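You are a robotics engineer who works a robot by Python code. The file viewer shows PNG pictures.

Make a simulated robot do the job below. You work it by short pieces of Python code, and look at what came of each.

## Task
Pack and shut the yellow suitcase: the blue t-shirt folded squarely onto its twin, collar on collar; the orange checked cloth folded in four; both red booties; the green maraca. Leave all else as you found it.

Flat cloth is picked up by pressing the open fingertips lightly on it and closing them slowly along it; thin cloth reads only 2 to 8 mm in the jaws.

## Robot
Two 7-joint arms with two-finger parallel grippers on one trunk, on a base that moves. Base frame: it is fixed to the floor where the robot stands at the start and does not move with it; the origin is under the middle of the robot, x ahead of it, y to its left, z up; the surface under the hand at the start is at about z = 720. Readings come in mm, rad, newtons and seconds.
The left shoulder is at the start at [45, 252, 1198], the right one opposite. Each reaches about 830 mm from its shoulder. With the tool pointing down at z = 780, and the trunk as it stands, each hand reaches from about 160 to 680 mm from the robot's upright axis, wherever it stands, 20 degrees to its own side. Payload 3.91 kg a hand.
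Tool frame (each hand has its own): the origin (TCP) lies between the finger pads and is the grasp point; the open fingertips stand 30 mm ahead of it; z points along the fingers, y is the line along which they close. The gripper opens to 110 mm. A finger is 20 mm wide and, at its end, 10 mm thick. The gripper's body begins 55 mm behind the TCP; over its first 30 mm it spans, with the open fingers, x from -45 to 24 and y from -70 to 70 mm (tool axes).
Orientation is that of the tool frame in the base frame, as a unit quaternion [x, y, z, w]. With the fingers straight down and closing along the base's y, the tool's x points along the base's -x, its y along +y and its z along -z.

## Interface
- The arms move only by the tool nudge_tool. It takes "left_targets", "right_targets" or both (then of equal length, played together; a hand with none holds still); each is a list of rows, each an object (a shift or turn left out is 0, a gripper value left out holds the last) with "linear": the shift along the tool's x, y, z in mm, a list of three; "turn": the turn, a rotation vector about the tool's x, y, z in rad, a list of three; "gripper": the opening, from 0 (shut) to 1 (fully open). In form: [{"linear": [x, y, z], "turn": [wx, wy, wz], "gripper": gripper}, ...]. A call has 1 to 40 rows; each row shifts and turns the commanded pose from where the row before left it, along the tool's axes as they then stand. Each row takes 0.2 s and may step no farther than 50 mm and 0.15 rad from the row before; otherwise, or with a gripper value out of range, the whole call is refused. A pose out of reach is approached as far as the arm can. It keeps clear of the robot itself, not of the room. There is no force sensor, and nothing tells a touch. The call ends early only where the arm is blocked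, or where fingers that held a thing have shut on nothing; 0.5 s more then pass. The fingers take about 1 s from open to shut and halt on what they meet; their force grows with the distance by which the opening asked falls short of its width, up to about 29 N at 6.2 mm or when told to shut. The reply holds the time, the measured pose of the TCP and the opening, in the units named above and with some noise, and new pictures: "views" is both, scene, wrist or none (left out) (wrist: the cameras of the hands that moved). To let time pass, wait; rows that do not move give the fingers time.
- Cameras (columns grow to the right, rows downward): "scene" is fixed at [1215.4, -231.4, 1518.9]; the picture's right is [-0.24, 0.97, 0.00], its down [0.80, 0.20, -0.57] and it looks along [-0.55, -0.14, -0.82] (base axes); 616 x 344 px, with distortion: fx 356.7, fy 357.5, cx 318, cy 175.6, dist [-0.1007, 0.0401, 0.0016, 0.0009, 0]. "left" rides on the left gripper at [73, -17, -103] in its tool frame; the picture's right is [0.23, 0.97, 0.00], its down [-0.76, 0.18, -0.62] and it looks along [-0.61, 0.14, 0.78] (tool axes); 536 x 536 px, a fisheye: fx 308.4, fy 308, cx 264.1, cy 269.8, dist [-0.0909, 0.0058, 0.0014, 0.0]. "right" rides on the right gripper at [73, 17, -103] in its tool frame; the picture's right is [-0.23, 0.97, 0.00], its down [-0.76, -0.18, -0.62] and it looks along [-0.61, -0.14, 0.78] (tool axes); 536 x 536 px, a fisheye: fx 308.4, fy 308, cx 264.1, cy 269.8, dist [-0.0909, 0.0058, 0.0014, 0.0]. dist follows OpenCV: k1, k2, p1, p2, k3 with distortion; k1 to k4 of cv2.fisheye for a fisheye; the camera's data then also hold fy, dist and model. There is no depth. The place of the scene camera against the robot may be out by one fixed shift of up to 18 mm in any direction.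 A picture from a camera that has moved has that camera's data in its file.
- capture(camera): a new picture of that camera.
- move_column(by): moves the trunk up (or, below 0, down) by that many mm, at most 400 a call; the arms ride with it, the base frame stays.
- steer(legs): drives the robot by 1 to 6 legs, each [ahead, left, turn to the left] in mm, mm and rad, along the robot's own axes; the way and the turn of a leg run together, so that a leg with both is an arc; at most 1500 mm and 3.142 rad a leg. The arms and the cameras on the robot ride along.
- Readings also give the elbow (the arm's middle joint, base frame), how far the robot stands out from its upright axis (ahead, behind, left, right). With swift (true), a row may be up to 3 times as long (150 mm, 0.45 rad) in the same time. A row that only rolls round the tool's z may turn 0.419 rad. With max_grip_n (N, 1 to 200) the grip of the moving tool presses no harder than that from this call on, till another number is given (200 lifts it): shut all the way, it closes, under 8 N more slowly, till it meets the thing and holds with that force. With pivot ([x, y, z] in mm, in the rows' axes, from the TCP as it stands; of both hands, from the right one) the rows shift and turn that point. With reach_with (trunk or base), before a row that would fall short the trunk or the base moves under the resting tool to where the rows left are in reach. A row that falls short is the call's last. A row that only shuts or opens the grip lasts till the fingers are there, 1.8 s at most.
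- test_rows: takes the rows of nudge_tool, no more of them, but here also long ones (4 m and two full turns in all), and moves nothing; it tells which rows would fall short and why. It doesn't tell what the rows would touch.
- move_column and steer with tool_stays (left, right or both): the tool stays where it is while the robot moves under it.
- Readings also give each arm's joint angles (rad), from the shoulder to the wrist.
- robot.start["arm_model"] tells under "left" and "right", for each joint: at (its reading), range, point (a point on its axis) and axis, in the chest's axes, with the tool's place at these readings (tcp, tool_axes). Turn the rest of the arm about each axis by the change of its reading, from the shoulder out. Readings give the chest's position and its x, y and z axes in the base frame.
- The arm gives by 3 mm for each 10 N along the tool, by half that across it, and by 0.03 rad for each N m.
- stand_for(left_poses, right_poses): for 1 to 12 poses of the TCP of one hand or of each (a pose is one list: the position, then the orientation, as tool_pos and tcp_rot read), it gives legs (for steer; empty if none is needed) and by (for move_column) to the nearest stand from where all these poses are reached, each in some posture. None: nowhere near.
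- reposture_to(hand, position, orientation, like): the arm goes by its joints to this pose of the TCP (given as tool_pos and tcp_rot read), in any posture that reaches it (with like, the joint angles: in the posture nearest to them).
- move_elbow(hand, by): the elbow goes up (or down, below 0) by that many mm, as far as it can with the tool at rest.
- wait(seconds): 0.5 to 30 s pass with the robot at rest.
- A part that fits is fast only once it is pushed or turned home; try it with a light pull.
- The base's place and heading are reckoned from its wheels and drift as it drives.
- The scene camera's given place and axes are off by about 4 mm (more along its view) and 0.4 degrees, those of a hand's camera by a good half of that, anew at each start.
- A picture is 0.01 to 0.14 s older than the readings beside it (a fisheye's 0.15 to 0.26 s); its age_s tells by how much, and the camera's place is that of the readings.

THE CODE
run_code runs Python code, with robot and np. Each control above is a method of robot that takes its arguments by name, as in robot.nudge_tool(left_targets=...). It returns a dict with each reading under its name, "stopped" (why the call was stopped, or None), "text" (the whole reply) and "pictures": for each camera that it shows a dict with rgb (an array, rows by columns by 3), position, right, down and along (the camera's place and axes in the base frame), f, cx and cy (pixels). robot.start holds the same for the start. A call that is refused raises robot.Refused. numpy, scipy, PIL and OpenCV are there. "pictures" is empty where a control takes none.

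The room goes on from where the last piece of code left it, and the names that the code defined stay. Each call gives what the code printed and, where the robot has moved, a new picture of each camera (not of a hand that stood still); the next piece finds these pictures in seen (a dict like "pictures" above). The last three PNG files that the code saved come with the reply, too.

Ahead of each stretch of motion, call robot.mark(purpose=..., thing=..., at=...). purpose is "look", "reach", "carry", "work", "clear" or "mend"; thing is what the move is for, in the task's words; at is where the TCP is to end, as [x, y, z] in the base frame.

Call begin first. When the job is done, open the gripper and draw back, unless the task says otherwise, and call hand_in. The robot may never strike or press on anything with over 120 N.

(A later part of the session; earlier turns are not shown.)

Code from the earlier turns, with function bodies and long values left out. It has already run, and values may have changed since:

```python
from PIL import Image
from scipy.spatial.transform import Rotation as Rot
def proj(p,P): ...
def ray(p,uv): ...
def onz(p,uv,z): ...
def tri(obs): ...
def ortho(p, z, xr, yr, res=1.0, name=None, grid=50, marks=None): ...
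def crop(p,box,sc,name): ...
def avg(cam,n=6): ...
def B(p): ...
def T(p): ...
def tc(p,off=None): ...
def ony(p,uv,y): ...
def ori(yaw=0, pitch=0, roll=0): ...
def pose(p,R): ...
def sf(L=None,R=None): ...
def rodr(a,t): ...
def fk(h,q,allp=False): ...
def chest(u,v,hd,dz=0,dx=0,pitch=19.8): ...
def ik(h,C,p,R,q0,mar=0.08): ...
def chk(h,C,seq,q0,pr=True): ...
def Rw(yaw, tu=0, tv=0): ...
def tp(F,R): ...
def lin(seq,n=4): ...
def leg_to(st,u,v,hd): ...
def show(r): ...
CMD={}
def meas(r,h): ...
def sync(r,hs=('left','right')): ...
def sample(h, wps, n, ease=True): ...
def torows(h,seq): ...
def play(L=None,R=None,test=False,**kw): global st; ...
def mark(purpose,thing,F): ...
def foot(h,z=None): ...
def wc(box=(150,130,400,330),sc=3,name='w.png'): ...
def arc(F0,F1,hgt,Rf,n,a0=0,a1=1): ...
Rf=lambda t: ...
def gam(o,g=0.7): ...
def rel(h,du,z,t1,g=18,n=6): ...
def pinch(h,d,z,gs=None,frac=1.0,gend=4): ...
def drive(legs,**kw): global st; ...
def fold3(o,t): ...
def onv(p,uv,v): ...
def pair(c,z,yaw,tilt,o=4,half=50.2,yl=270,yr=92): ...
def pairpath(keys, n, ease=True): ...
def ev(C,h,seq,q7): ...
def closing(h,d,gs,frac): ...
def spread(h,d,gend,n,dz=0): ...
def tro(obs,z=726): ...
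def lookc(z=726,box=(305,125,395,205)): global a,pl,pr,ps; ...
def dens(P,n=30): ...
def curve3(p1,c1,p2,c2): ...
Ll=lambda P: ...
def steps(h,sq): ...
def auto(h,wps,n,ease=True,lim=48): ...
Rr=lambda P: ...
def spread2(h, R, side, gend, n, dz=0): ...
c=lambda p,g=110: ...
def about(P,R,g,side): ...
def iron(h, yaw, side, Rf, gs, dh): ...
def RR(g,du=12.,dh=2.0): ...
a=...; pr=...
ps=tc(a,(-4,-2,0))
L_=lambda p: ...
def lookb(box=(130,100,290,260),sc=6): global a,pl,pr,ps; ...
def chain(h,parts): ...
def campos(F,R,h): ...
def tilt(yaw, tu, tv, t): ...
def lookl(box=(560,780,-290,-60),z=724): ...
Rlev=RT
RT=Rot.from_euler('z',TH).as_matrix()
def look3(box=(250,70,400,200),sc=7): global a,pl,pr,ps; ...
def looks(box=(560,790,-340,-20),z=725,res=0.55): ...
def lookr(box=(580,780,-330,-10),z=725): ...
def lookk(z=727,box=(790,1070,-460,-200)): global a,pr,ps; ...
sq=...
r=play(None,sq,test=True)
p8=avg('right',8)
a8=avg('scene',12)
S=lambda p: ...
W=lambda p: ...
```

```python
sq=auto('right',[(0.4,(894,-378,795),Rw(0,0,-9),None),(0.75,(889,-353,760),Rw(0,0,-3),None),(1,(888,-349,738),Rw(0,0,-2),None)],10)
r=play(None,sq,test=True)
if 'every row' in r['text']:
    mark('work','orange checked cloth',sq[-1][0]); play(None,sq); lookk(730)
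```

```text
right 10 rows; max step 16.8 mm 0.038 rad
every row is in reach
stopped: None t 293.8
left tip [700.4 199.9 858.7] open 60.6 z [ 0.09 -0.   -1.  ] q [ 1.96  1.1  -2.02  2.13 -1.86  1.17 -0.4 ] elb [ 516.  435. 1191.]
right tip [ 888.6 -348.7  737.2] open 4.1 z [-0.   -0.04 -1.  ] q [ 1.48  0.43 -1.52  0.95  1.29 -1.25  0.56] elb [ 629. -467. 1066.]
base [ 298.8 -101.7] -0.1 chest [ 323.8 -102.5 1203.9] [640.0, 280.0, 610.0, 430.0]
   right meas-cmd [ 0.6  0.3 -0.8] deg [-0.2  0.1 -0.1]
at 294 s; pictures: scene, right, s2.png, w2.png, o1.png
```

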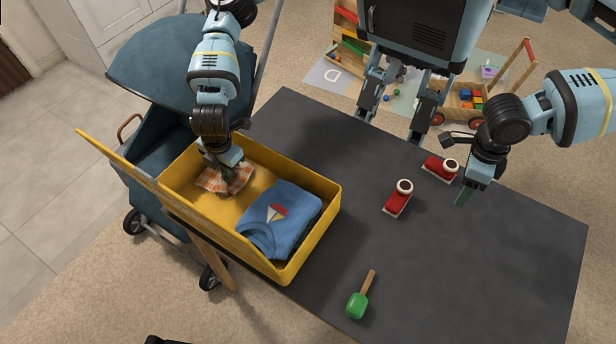

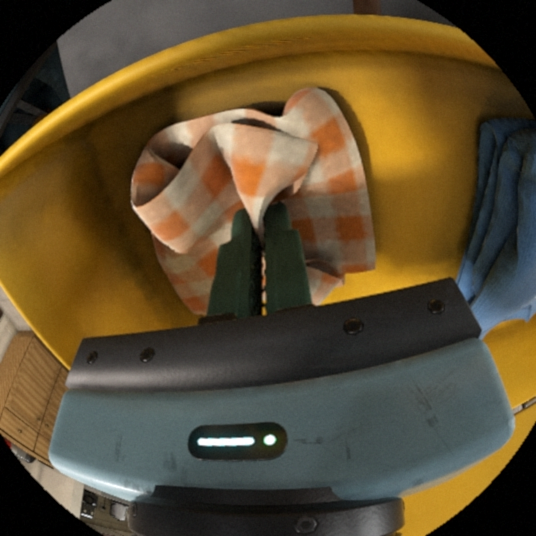

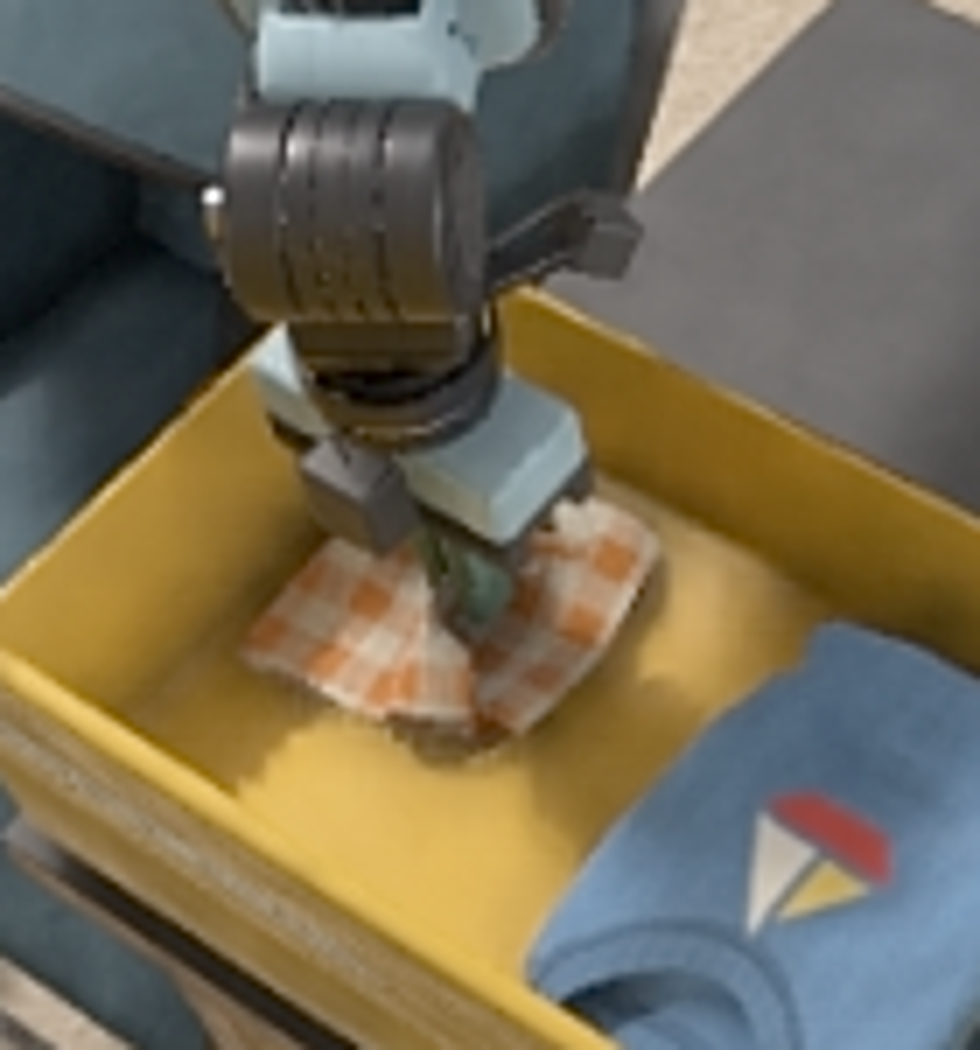

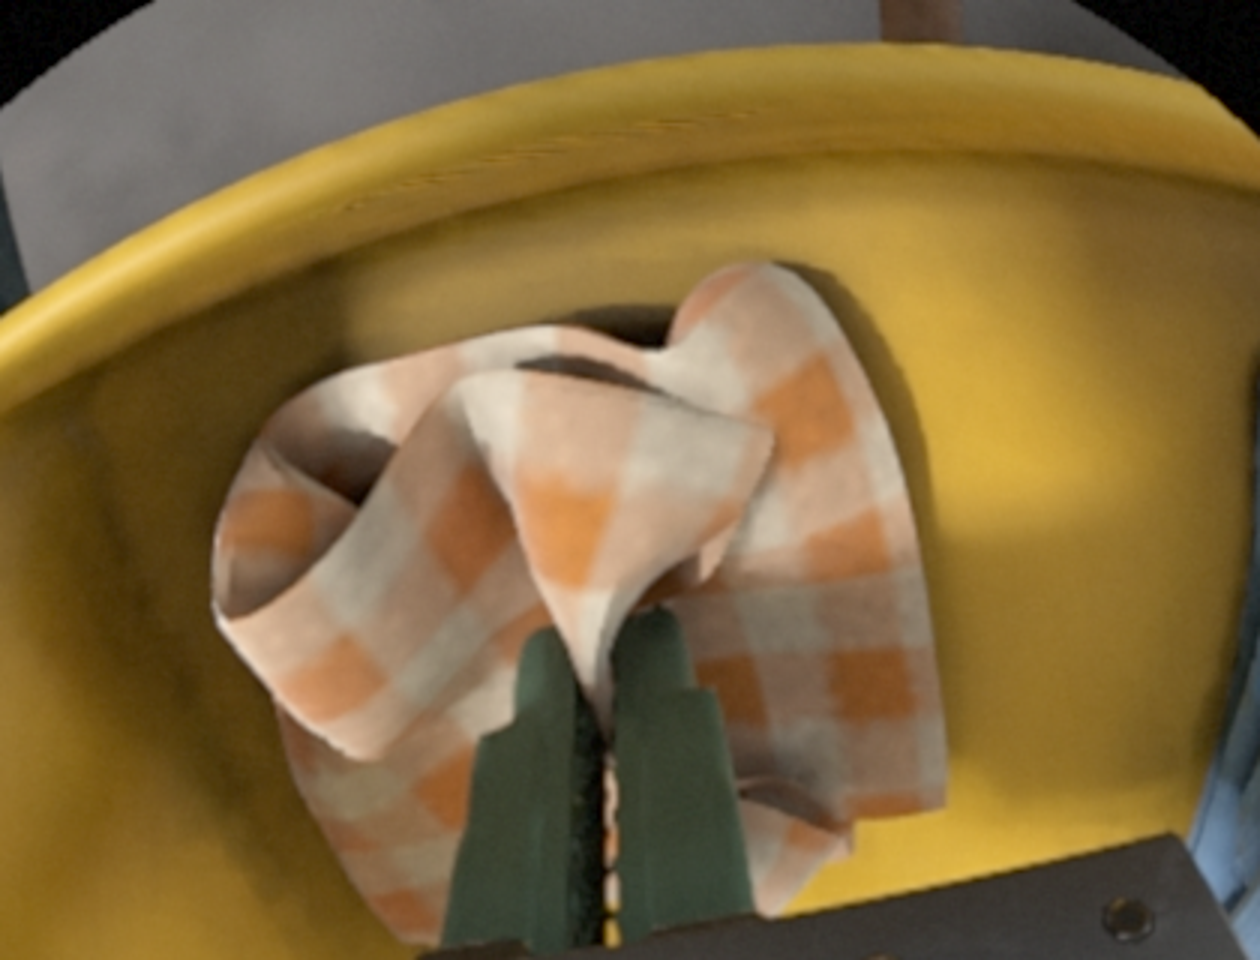

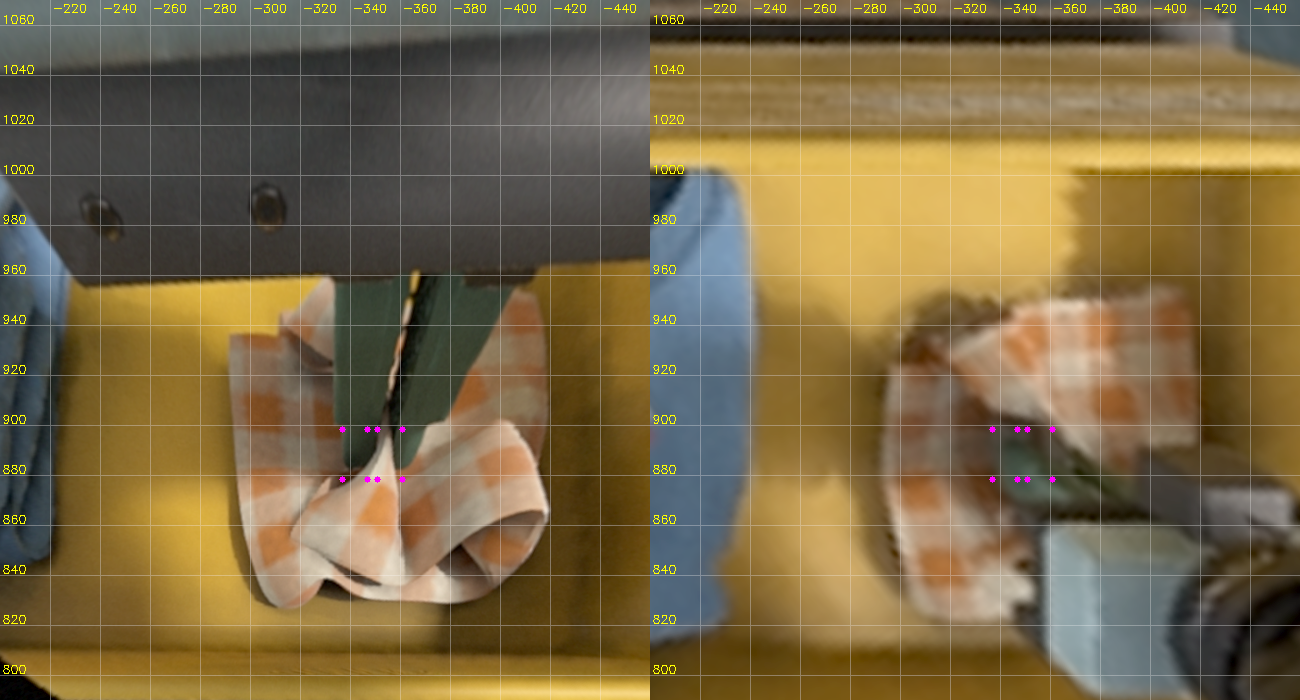

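```python
R=Rw(0,0,-2)
sq=[((887,-345,737),R,None),((886,-341,736),R,None),((886,-341,736),R,20),((886,-341,737),R,34),((886,-341,741),R,None)]
sq=[(np.array(f,float),r_,g) for f,r_,g in sq]
sv=CMD['right']; CMD['right']=[sq[-1][0],R,34]
sq+=auto('right',[(0.5,(886,-343,772),R,34),(1,(890,-352,790),Rw(0,0,0),20)],5); CMD['right']=sv
r=play(None,sq,test=True)
if 'every row' in r['text']:
    mark('clear','orange checked cloth',sq[-1][0]); play(None,sq); lookk(730)
```

```text
right 10 rows; max step 14.0 mm 0.016 rad
every row is in reach
stopped: None t 296.4
left tip [700.4 199.9 858.6] open 60.6 z [ 0.09 -0.   -1.  ] q [ 1.96  1.1  -2.02  2.13 -1.86  1.17 -0.4 ] elb [ 516.  435. 1191.]
right tip [ 890.7 -351.4  789.3] open 20.3 z [ 0. -0. -1.] q [ 1.56  0.52 -1.51  1.1   1.34 -1.32  0.6 ] elb [ 629. -493. 1091.]
base [ 298.8 -101.7] -0.1 chest [ 323.8 -102.5 1203.9] [640.0, 280.0, 610.0, 460.0]
   right meas-cmd [ 0.7  0.6 -0.7] deg [-0.1 -0.2  0. ]
at 296 s; pictures: scene, right, s2.png, w2.png, o1.png
```

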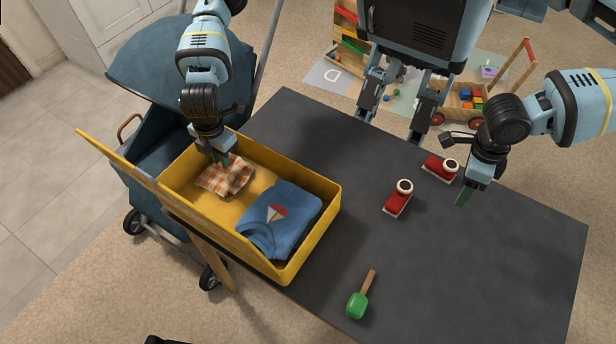

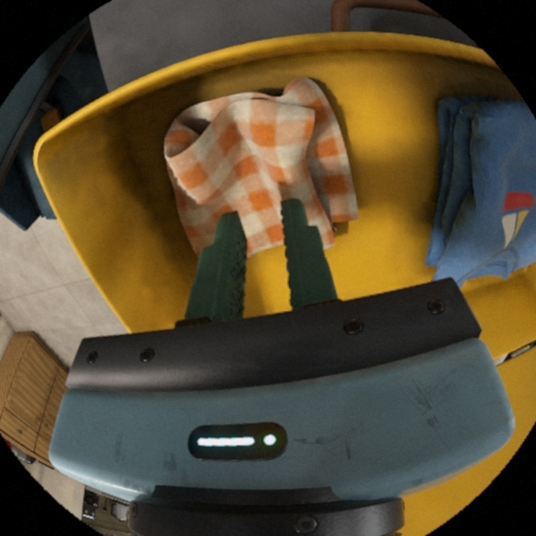

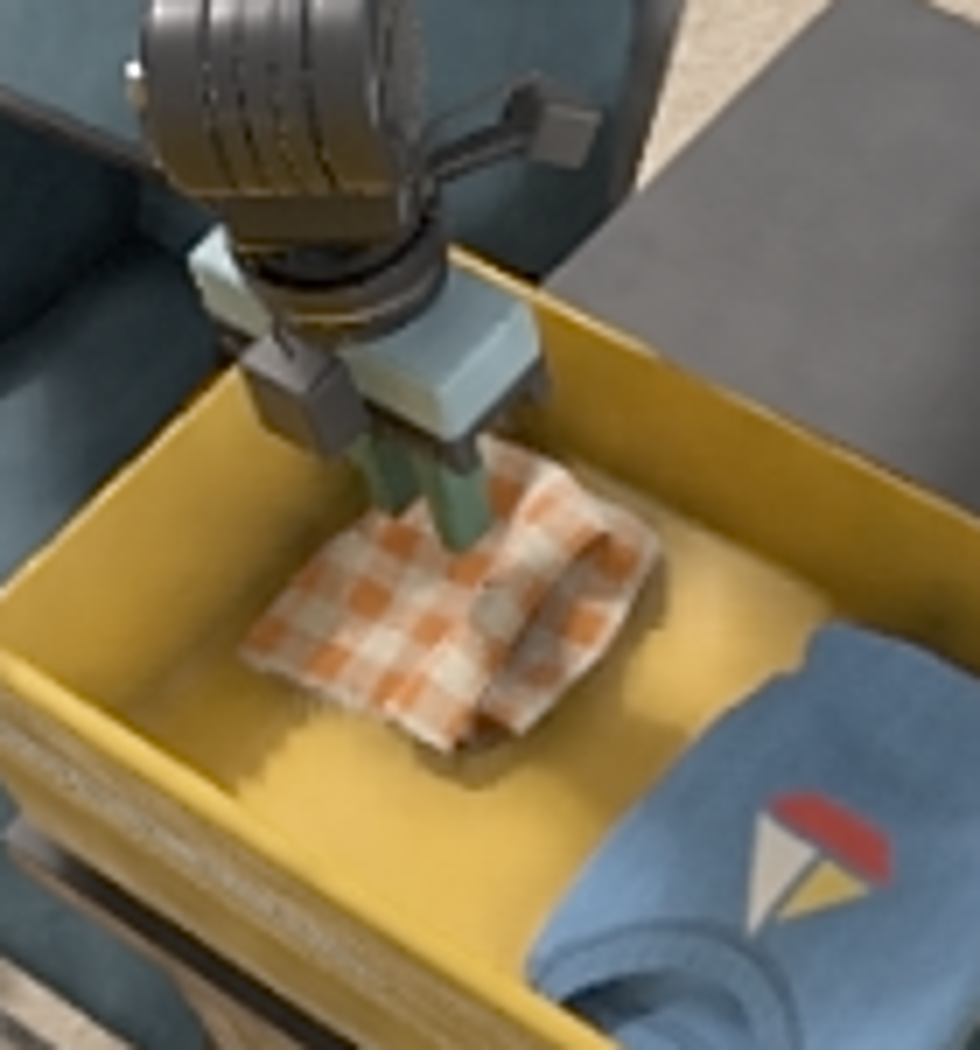

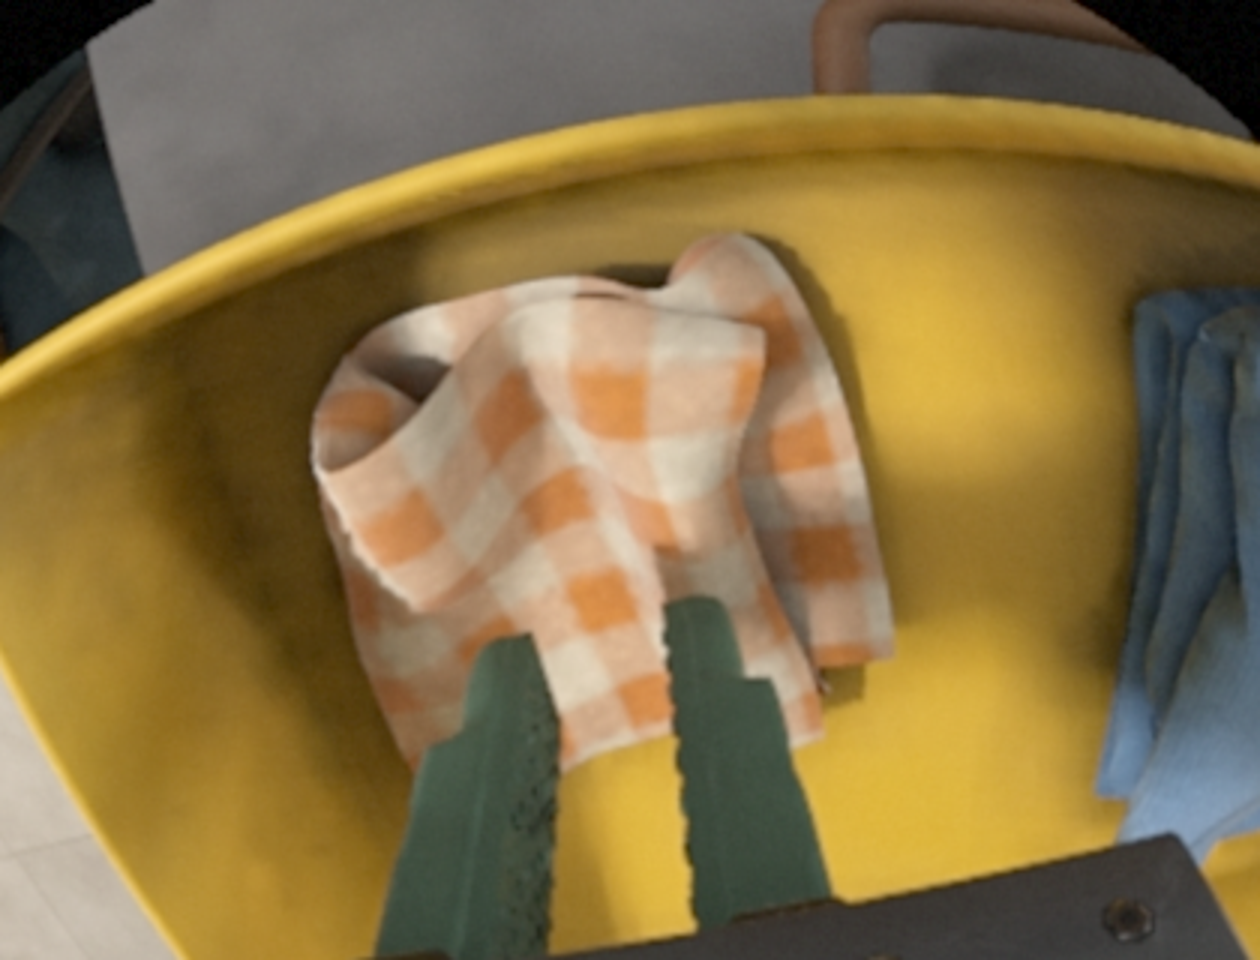

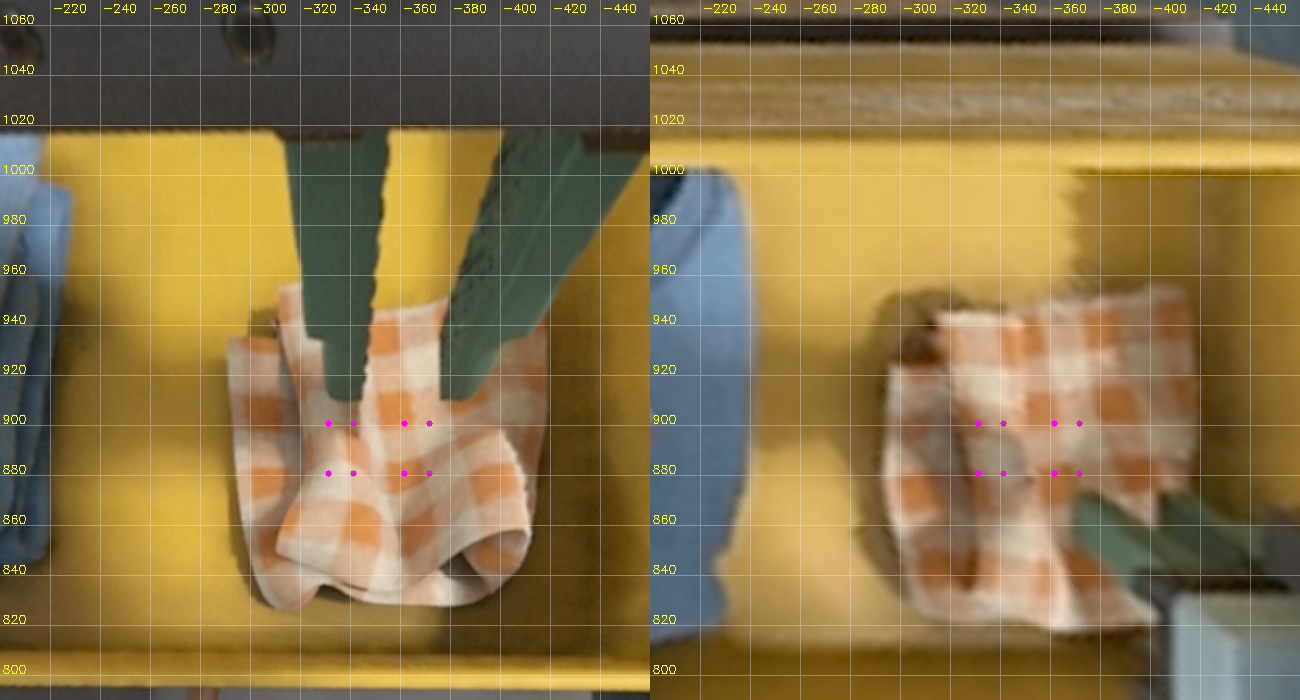

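```python
R=Rw(0,0,1.5)
sq=auto('right',[(0.6,(900,-349,752),R,16),(1,(902,-349,727),R,16)],7); sq+=[(sq[-1][0],R,None)]
r=play(None,sq,test=True)
if 'every row' in r['text']:
    mark('work','orange checked cloth',sq[-1][0]); play(None,sq)
```

```text
right 8 rows; max step 11.7 mm 0.008 rad
every row is in reach
stopped: None t 298.4
left tip [700.1 200.  858.6] open 60.6 z [ 0.09 -0.   -1.  ] q [ 1.96  1.1  -2.02  2.13 -1.86  1.17 -0.4 ] elb [ 516.  435. 1191.]
right tip [ 902.9 -348.4  728.3] open 15.4 z [-0.    0.03 -1.  ] q [ 1.47  0.38 -1.48  0.8   1.34 -1.21  0.43] elb [ 633. -451. 1060.]
base [ 298.8 -101.7] -0.1 chest [ 323.2 -102.3 1204. ] [650.0, 280.0, 610.0, 420.0]
   right meas-cmd [0.9 0.6 1.3] deg [ 0.   0.  -0.1]
at 298 s; pictures: scene, right
```

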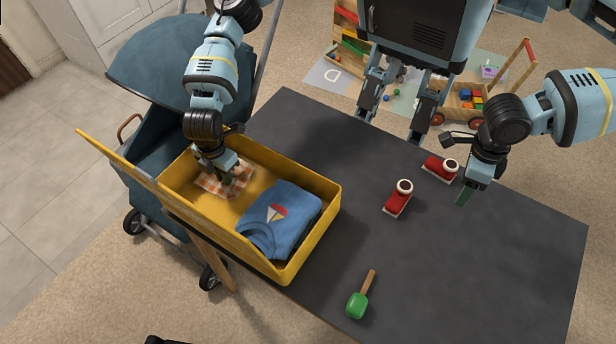

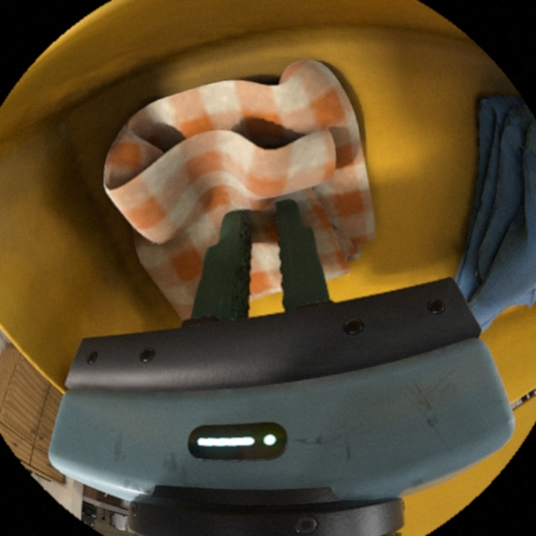

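```python
gs=np.linspace(16,66,8)[1:]; dh=np.interp(gs,[16,66],[1.2,2.0])
sq=iron('right',0,-1,lambda t:Rw(0,0,t),gs,dh)
F=sq[-1][0]; sv=CMD['right']; CMD['right']=[F,sq[-1][1],66]
sq+=auto('right',[(0.3,F+[0,0,42],Rw(8,0,0),60),(1,(905,-385,782),Rw(90,-3,0),18)],14); CMD['right']=sv
r=play(None,sq,test=True)
if 'every row' in r['text']:
    play(None,sq); lookk(731)
```

```text
right 26 rows; max step 8.4 mm 0.146 rad
every row is in reach
stopped: None t 304.1
left tip [700.4 199.8 858.7] open 60.6 z [ 0.09 -0.   -1.  ] q [ 1.96  1.1  -2.02  2.13 -1.86  1.17 -0.4 ] elb [ 516.  435. 1191.]
right tip [ 905.9 -385.4  780.4] open 19.7 z [-0.05  0.   -1.  ] q [ 1.57  0.46 -1.53  0.85  1.43 -1.33 -1.16] elb [ 637. -476. 1092.]
base [ 298.8 -101.7] -0.1 chest [ 323.8 -102.5 1204. ] [670.0, 280.0, 610.0, 440.0]
   right meas-cmd [ 0.9 -0.4 -1.6] deg [ 0.3 -0.1 -0.2]
at 304 s; pictures: scene, right, s2.png, w2.png, o1.png
```

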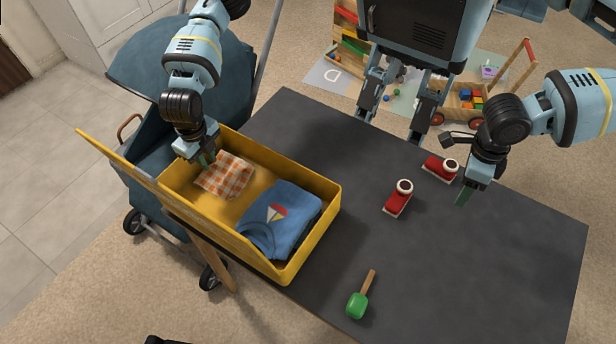

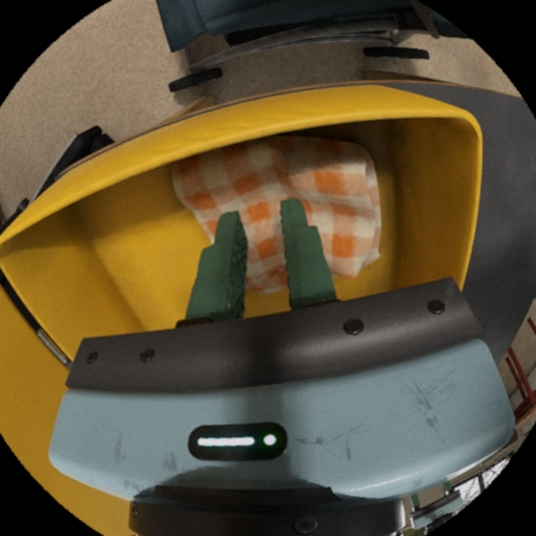

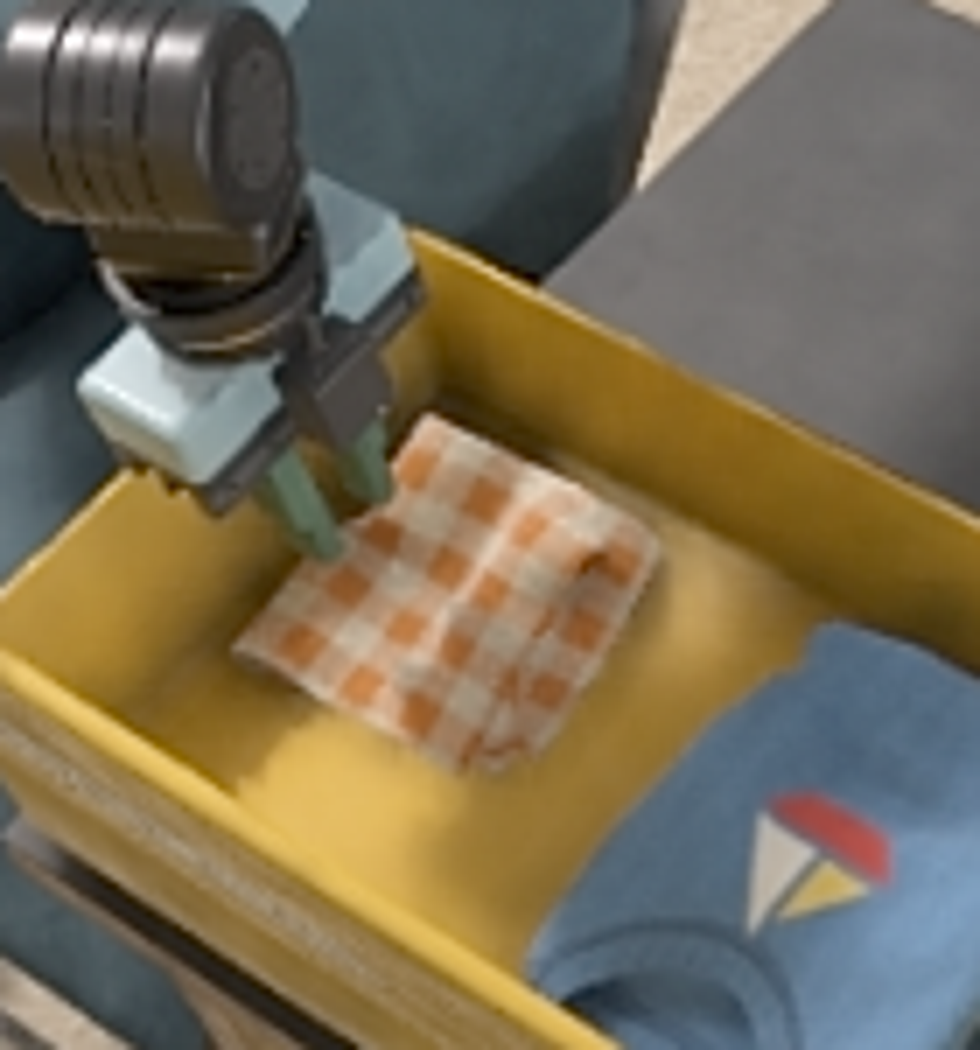

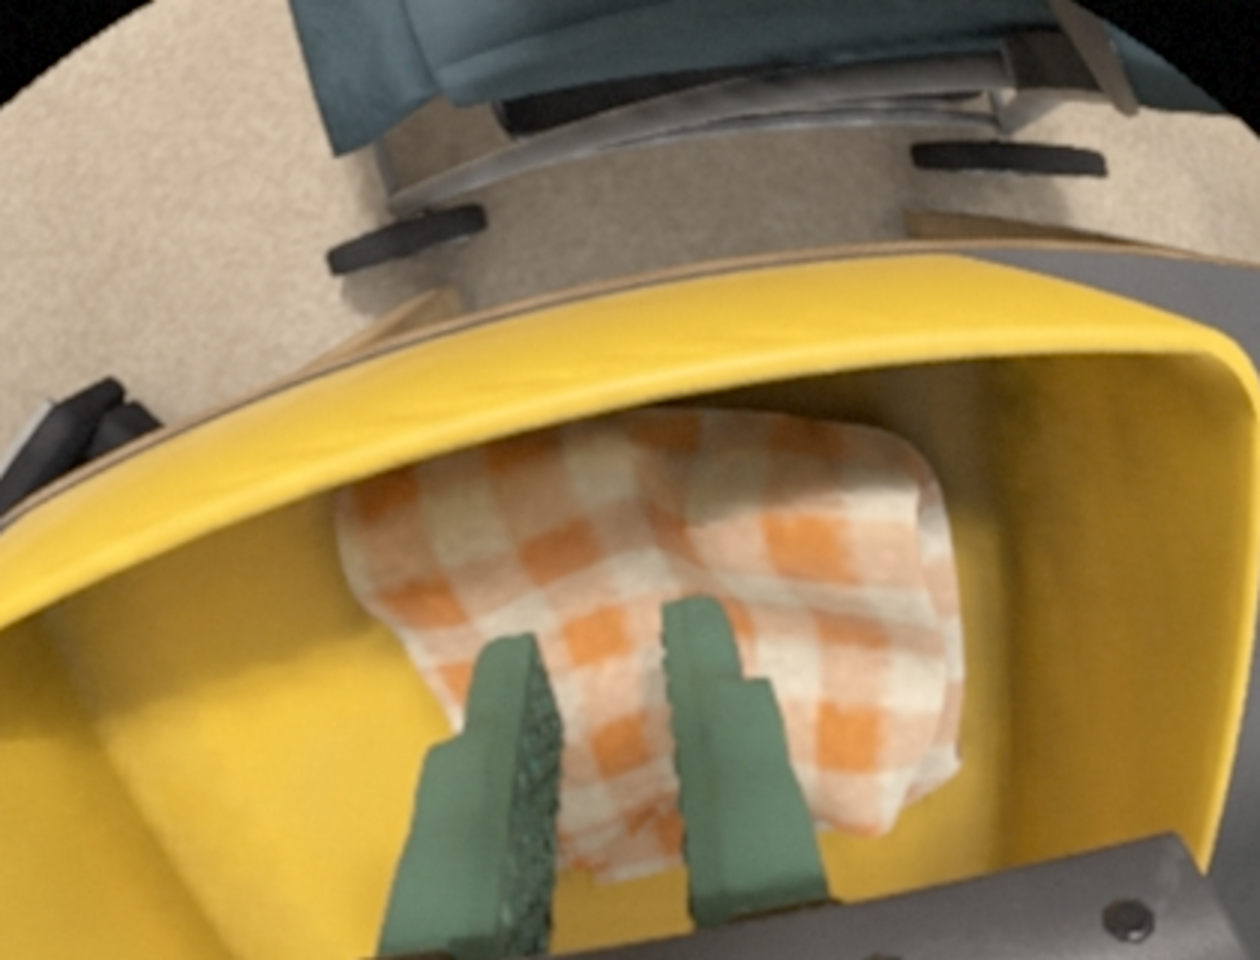

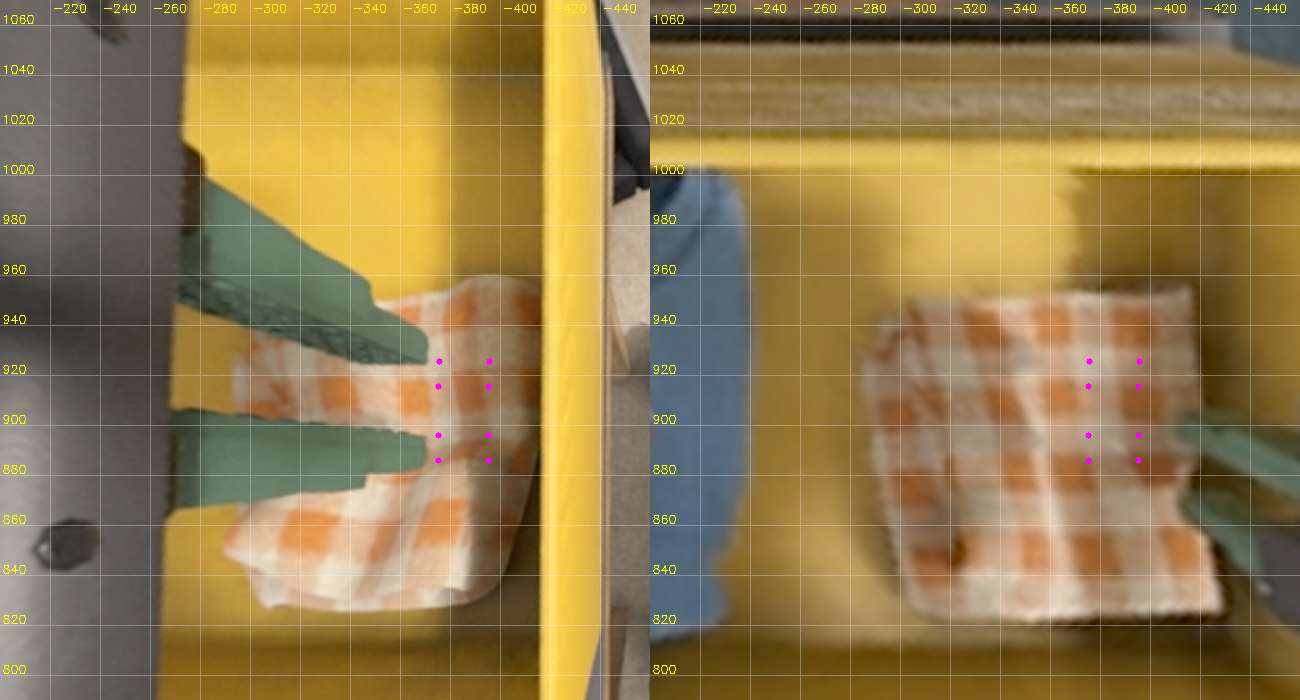

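```python
R=Rlev(90,0,3,16); PIN=np.array([916.,-397,726.8])
sq=auto('right',[(1,about(PIN,R,16,-1),R,16)],6); sq+=[(sq[-1][0],R,None)]
prev=None
for gi,d in [(23,3.5),(30,4),(37,4.5),(44,5),(51,5.5),(58,6),(58,6)]:
    R=Rlev(90,0,d,gi); sq.append((about(PIN,R,gi,-1),R,prev)); prev=gi
F=sq[-1][0]; print(F,F-85*R[:,2]+70*R[:,1])
sv=CMD['right']; CMD['right']=[F,R,58]
sq+=auto('right',[(0.4,F+[4,3,45],R,58),(1,(880,-345,850),Rw(70,0,0),66)],7); CMD['right']=sv
r=play(None,sq,test=True)
if 'every row' in r['text']:
    mark('work','orange checked cloth',F); play(None,sq); lookk(731)
```

```text
[ 882.1 -397.   729.8] [ 819.9 -397.   820.6]
right 21 rows; max step 25.8 mm 0.110 rad
every row is in reach
stopped: None t 308.7
left tip [700.5 200.  858.7] open 60.6 z [ 0.09 -0.   -1.  ] q [ 1.96  1.1  -2.02  2.13 -1.86  1.17 -0.4 ] elb [ 516.  435. 1191.]
right tip [ 880.6 -344.6  848.6] open 64.4 z [-0. -0. -1.] q [ 1.67  0.59 -1.55  1.26  1.41 -1.4  -0.53] elb [ 629. -513. 1126.]
base [ 298.8 -101.7] -0.1 chest [ 324.1 -102.3 1203.9] [640.0, 280.0, 610.0, 480.0]
   right meas-cmd [ 0.6  0.4 -1.4] deg [-0.2  0.1  0. ]
at 309 s; pictures: scene, right, s2.png, w2.png, o1.png
```

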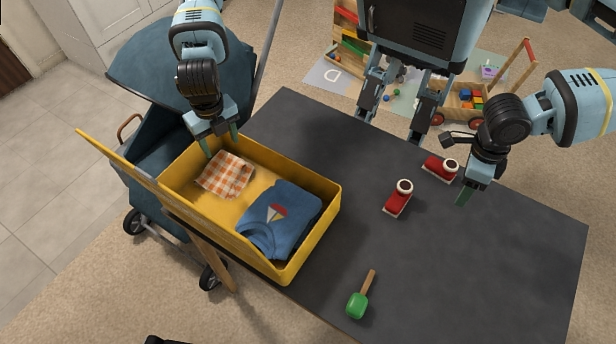

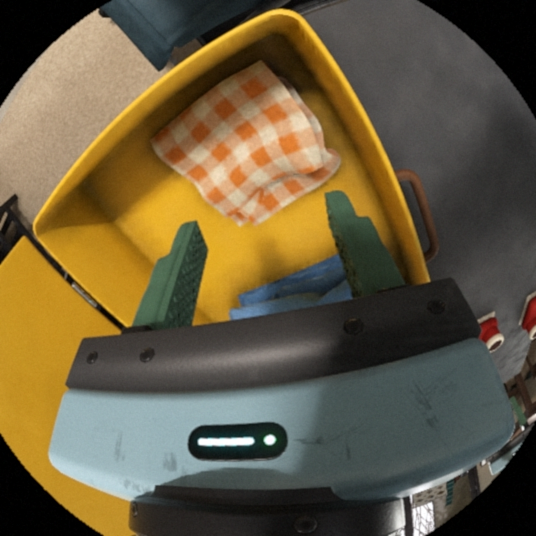

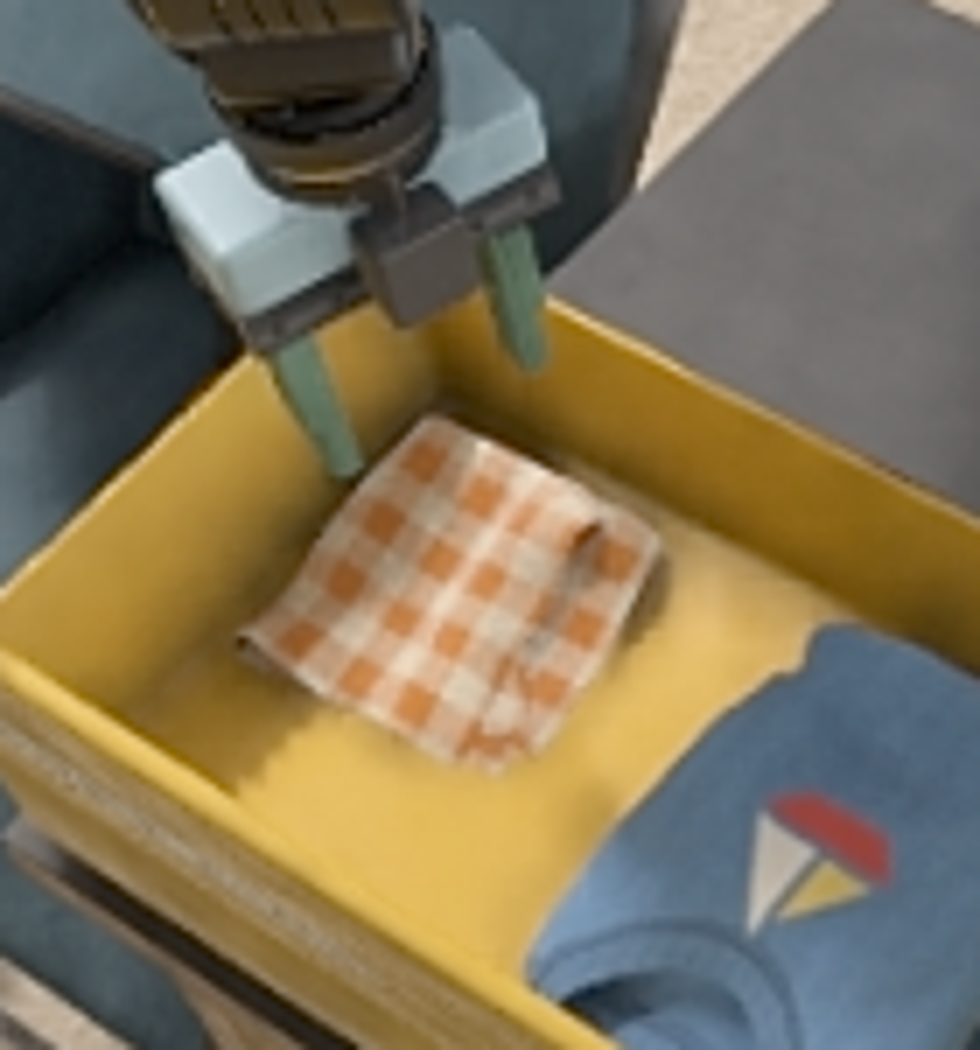

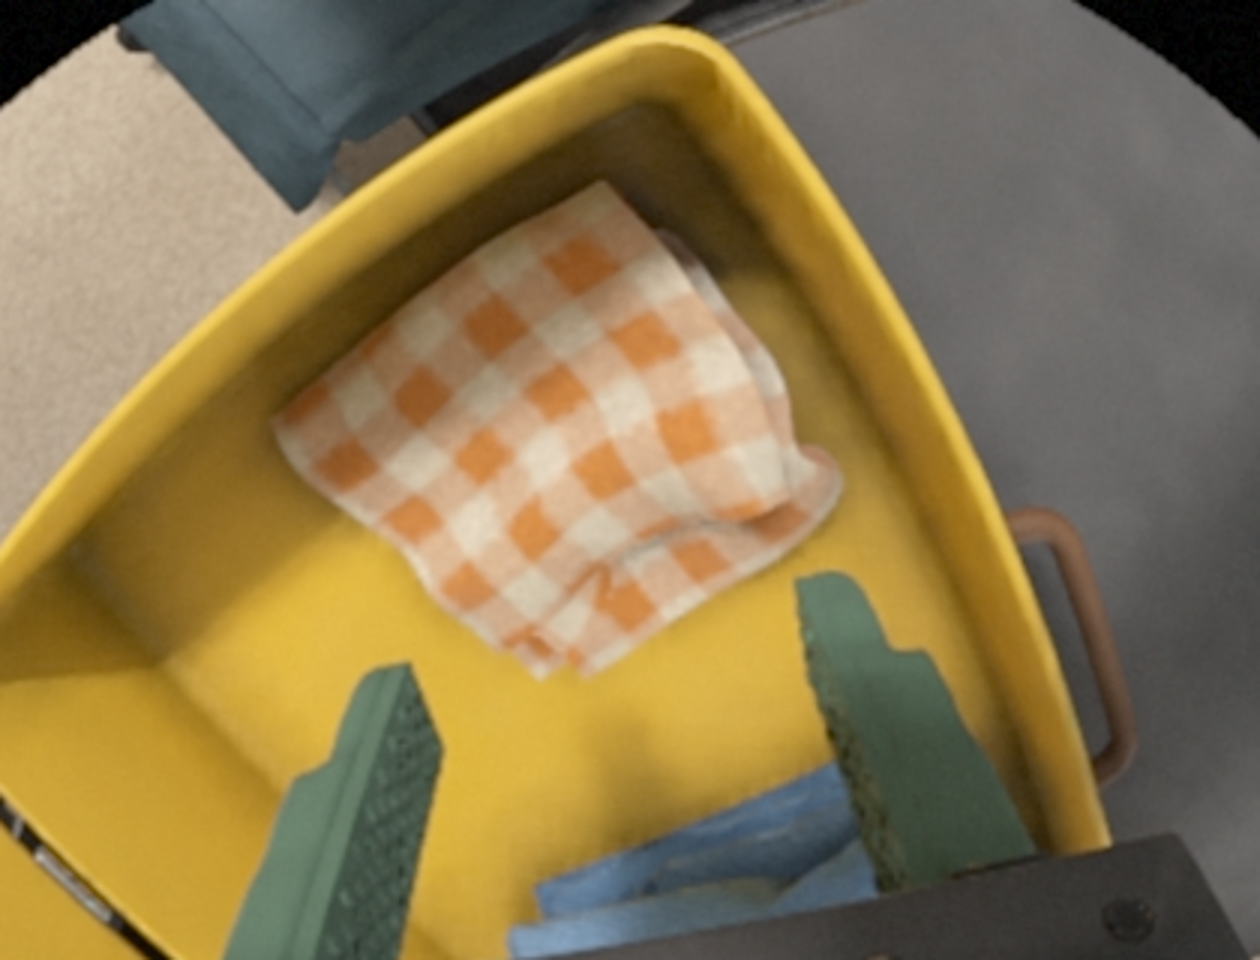

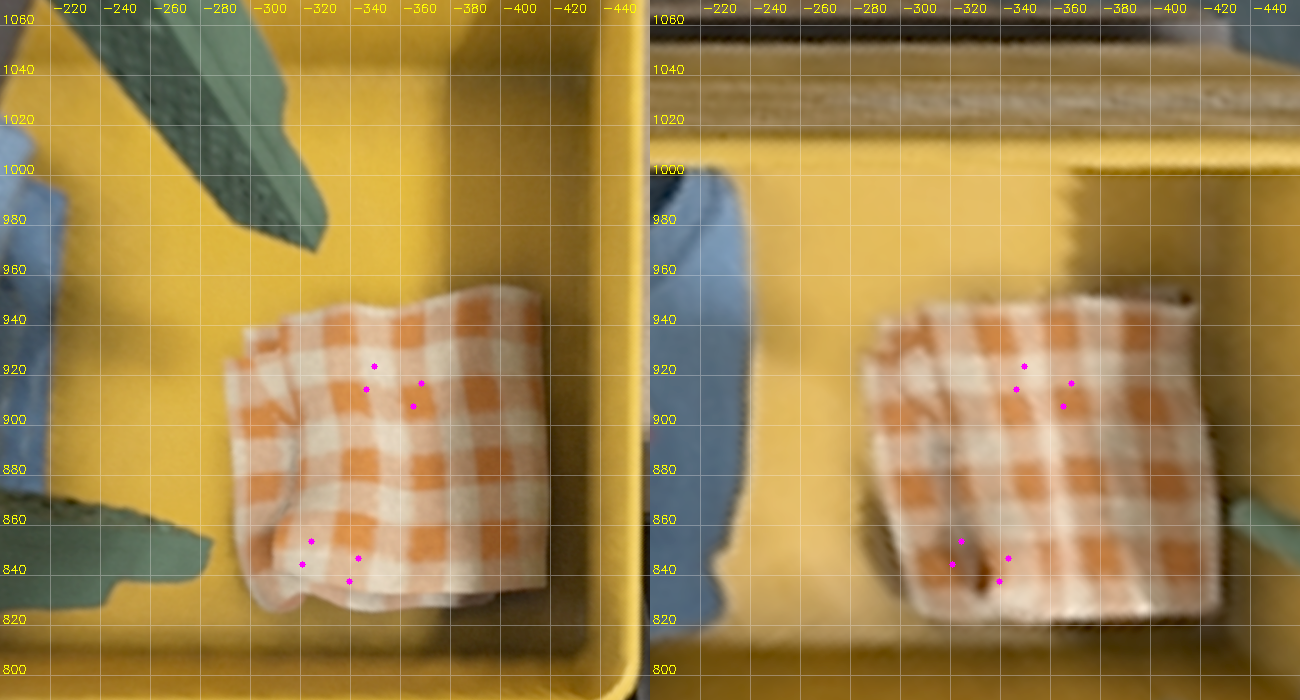

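```python
pl=tc(avg('left',4),(0,0,0)); ps=tc(avg('scene',6),(-4,-2,0))
ims=[ortho(p,z,(510,790),(20,220),0.5,None,20,[]) for p,z in((pl,724),(ps,724),(pl,774),(ps,774))]
Image.fromarray(gam(np.hstack(ims))).save('o1.png')
ortho(ps,742,(880,1060),(40,180),0.25,'o2.png',20,[])
def pose(F,R):
    return [float(x) for x in B(np.array(F,float)-30*R[:,2])]+[float(x) for x in Rot.from_matrix(RT@R).as_quat()]
P={'Bpick':((563,140,738),Rw(90,0,25)),'Bplace':((1000,-385,740),Rw(0,25,0)),'Apick':((700,76,738),Rw(0,25,0)),'Aplace':((980,-312,740),Rw(0,25,0)),
   'Mpick':((962,110,730),Rw(0,32,15)),'Mplace':((900,-258,735),Rw(0,32,0)),'lid':((1110,-240,1075),Rw(-90,75,0))}
r=robot.stand_for(right_poses=[pose(*v) for v in P.values()]); print(r['text'])
for bu,bv,hd in((345,40,0),(360,50,0),(360,20,10)):
    print(bu,bv,hd); Cc=chest(bu,bv,hd)
    for k,v in P.items():
        print(k,end=' '); chk('right',Cc,[tp(*v)],np.array([1.5,0.2,-1.7,1.4,1.1,-1.2,1.0]))
```

```text
legs: [[75.0, 150.0, 0.0]]
by: -100.0
345 40 0
Bpick r [563.  127.3 765.2] err 0.0 0.0 [ 1.44  0.12 -2.05  1.96  0.67 -0.94  0.58] elbow [ 676. -224. 1032.]
Bplace r [ 987.3 -385.   767.2] err 0.0 0.0 [ 1.43  0.7  -1.5   0.86  1.33 -0.71  0.25] elbow [ 629. -404. 1071.]
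Apick r [687.3  76.  765.2] err 0.0 0.0 [ 1.27  0.13 -1.79  1.79  0.45 -1.56  1.81] elbow [ 648. -225.  991.]
Aplace r [ 967.3 -312.   767.2] err 0.0 0.0 [ 1.48  0.72 -1.64  1.13  1.12 -0.73  0.64] elbow [ 630. -408. 1081.]
Mpick r [946.6 102.2 754.6] err 0.0 0.0 [ 1.4  -0.04 -1.67  0.87  0.74 -0.71  1.21] elbow [ 674. -169. 1033.]
Mplace r [ 884.1 -258.   760.4] err 0.0 0.0 [ 1.35  0.86 -1.63  1.62  0.56 -0.82  1.21] elbow [ 587. -446. 1068.]
lid r [1081.  -240.  1082.8] err 0.0 0.0 [ 1.21  0.49 -0.57  1.47  0.17 -0.84  2.18] elbow [ 632. -355. 1023.]
360 50 0
Bpick r [563.  127.3 765.2] err 0.0 0.0 [ 1.42  0.14 -2.06  2.01  0.62 -0.97  0.62] elbow [ 688. -221. 1027.]
Bplace r [ 987.3 -385.   767.2] err 0.0 0.0 [ 1.42  0.77 -1.53  0.95  1.32 -0.7   0.29] elbow [ 631. -411. 1076.]
Apick r [687.3  76.  765.2] err 0.0 0.0 [ 1.25  0.15 -1.8   1.85  0.42 -1.59  1.83] elbow [ 659. -224.  986.]
Aplace r [ 967.3 -312.   767.2] err 0.0 0.0 [ 1.47  0.77 -1.65  1.21  1.09 -0.73  0.68] elbow [ 634. -413. 1085.]
Mpick r [946.6 102.2 754.6] err 0.0 0.0 [ 1.39  0.03 -1.65  1.    0.66 -0.76  1.27] elbow [ 688. -183. 1027.]
Mplace r [ 884.1 -258.   760.4] err 0.0 0.0 [ 1.33  0.91 -1.63  1.67  0.54 -0.82  1.22] elbow [ 590. -447. 1071.]
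lid r [1081.  -240.  1082.8] err 0.0 0.0 [ 1.16  0.52 -0.52  1.54  0.19 -0.86  2.15] elbow [ 636. -353. 1014.]
360 20 10
Bpick r [563.  127.3 765.2] err 0.0 0.0 [ 1.38  0.17 -2.03  2.02  0.54 -1.04  0.76] elbow [ 725. -203. 1018.]
Bplace r [ 987.3 -385.   767.2] err 0.0 0.0 [ 1.42  1.05 -1.65  1.25  1.19 -0.63  0.61] elbow [ 657. -461. 1104.]
Apick r [687.3  76.  765.2] err 0.0 0.0 [ 1.23  0.2  -1.77  1.88  0.42 -1.65  1.95] elbow [ 700. -215.  983.]
Aplace r [ 967.3 -312.   767.2] err 0.0 0.0 [ 1.43  1.01 -1.67  1.44  0.95 -0.73  0.94] elbow [ 665. -453. 1102.]
Mpick r [946.6 102.2 754.6] err 0.0 0.0 [ 1.36  0.2  -1.6   1.17  0.55 -0.85  1.44] elbow [ 728. -208. 1022.]
Mplace r [ 884.1 -258.   760.4] err 0.0 0.0 [ 1.26  1.09 -1.63  1.83  0.41 -0.87  1.44] elbow [ 634. -472. 1086.]
lid r [1081.  -240.  1082.8] err 0.0 0.0 [ 1.03  0.74 -0.46  1.74  0.14 -0.97  2.33] elbow [ 660. -400. 1016.]
at 309 s; pictures: scene, o1.png, o2.png
```

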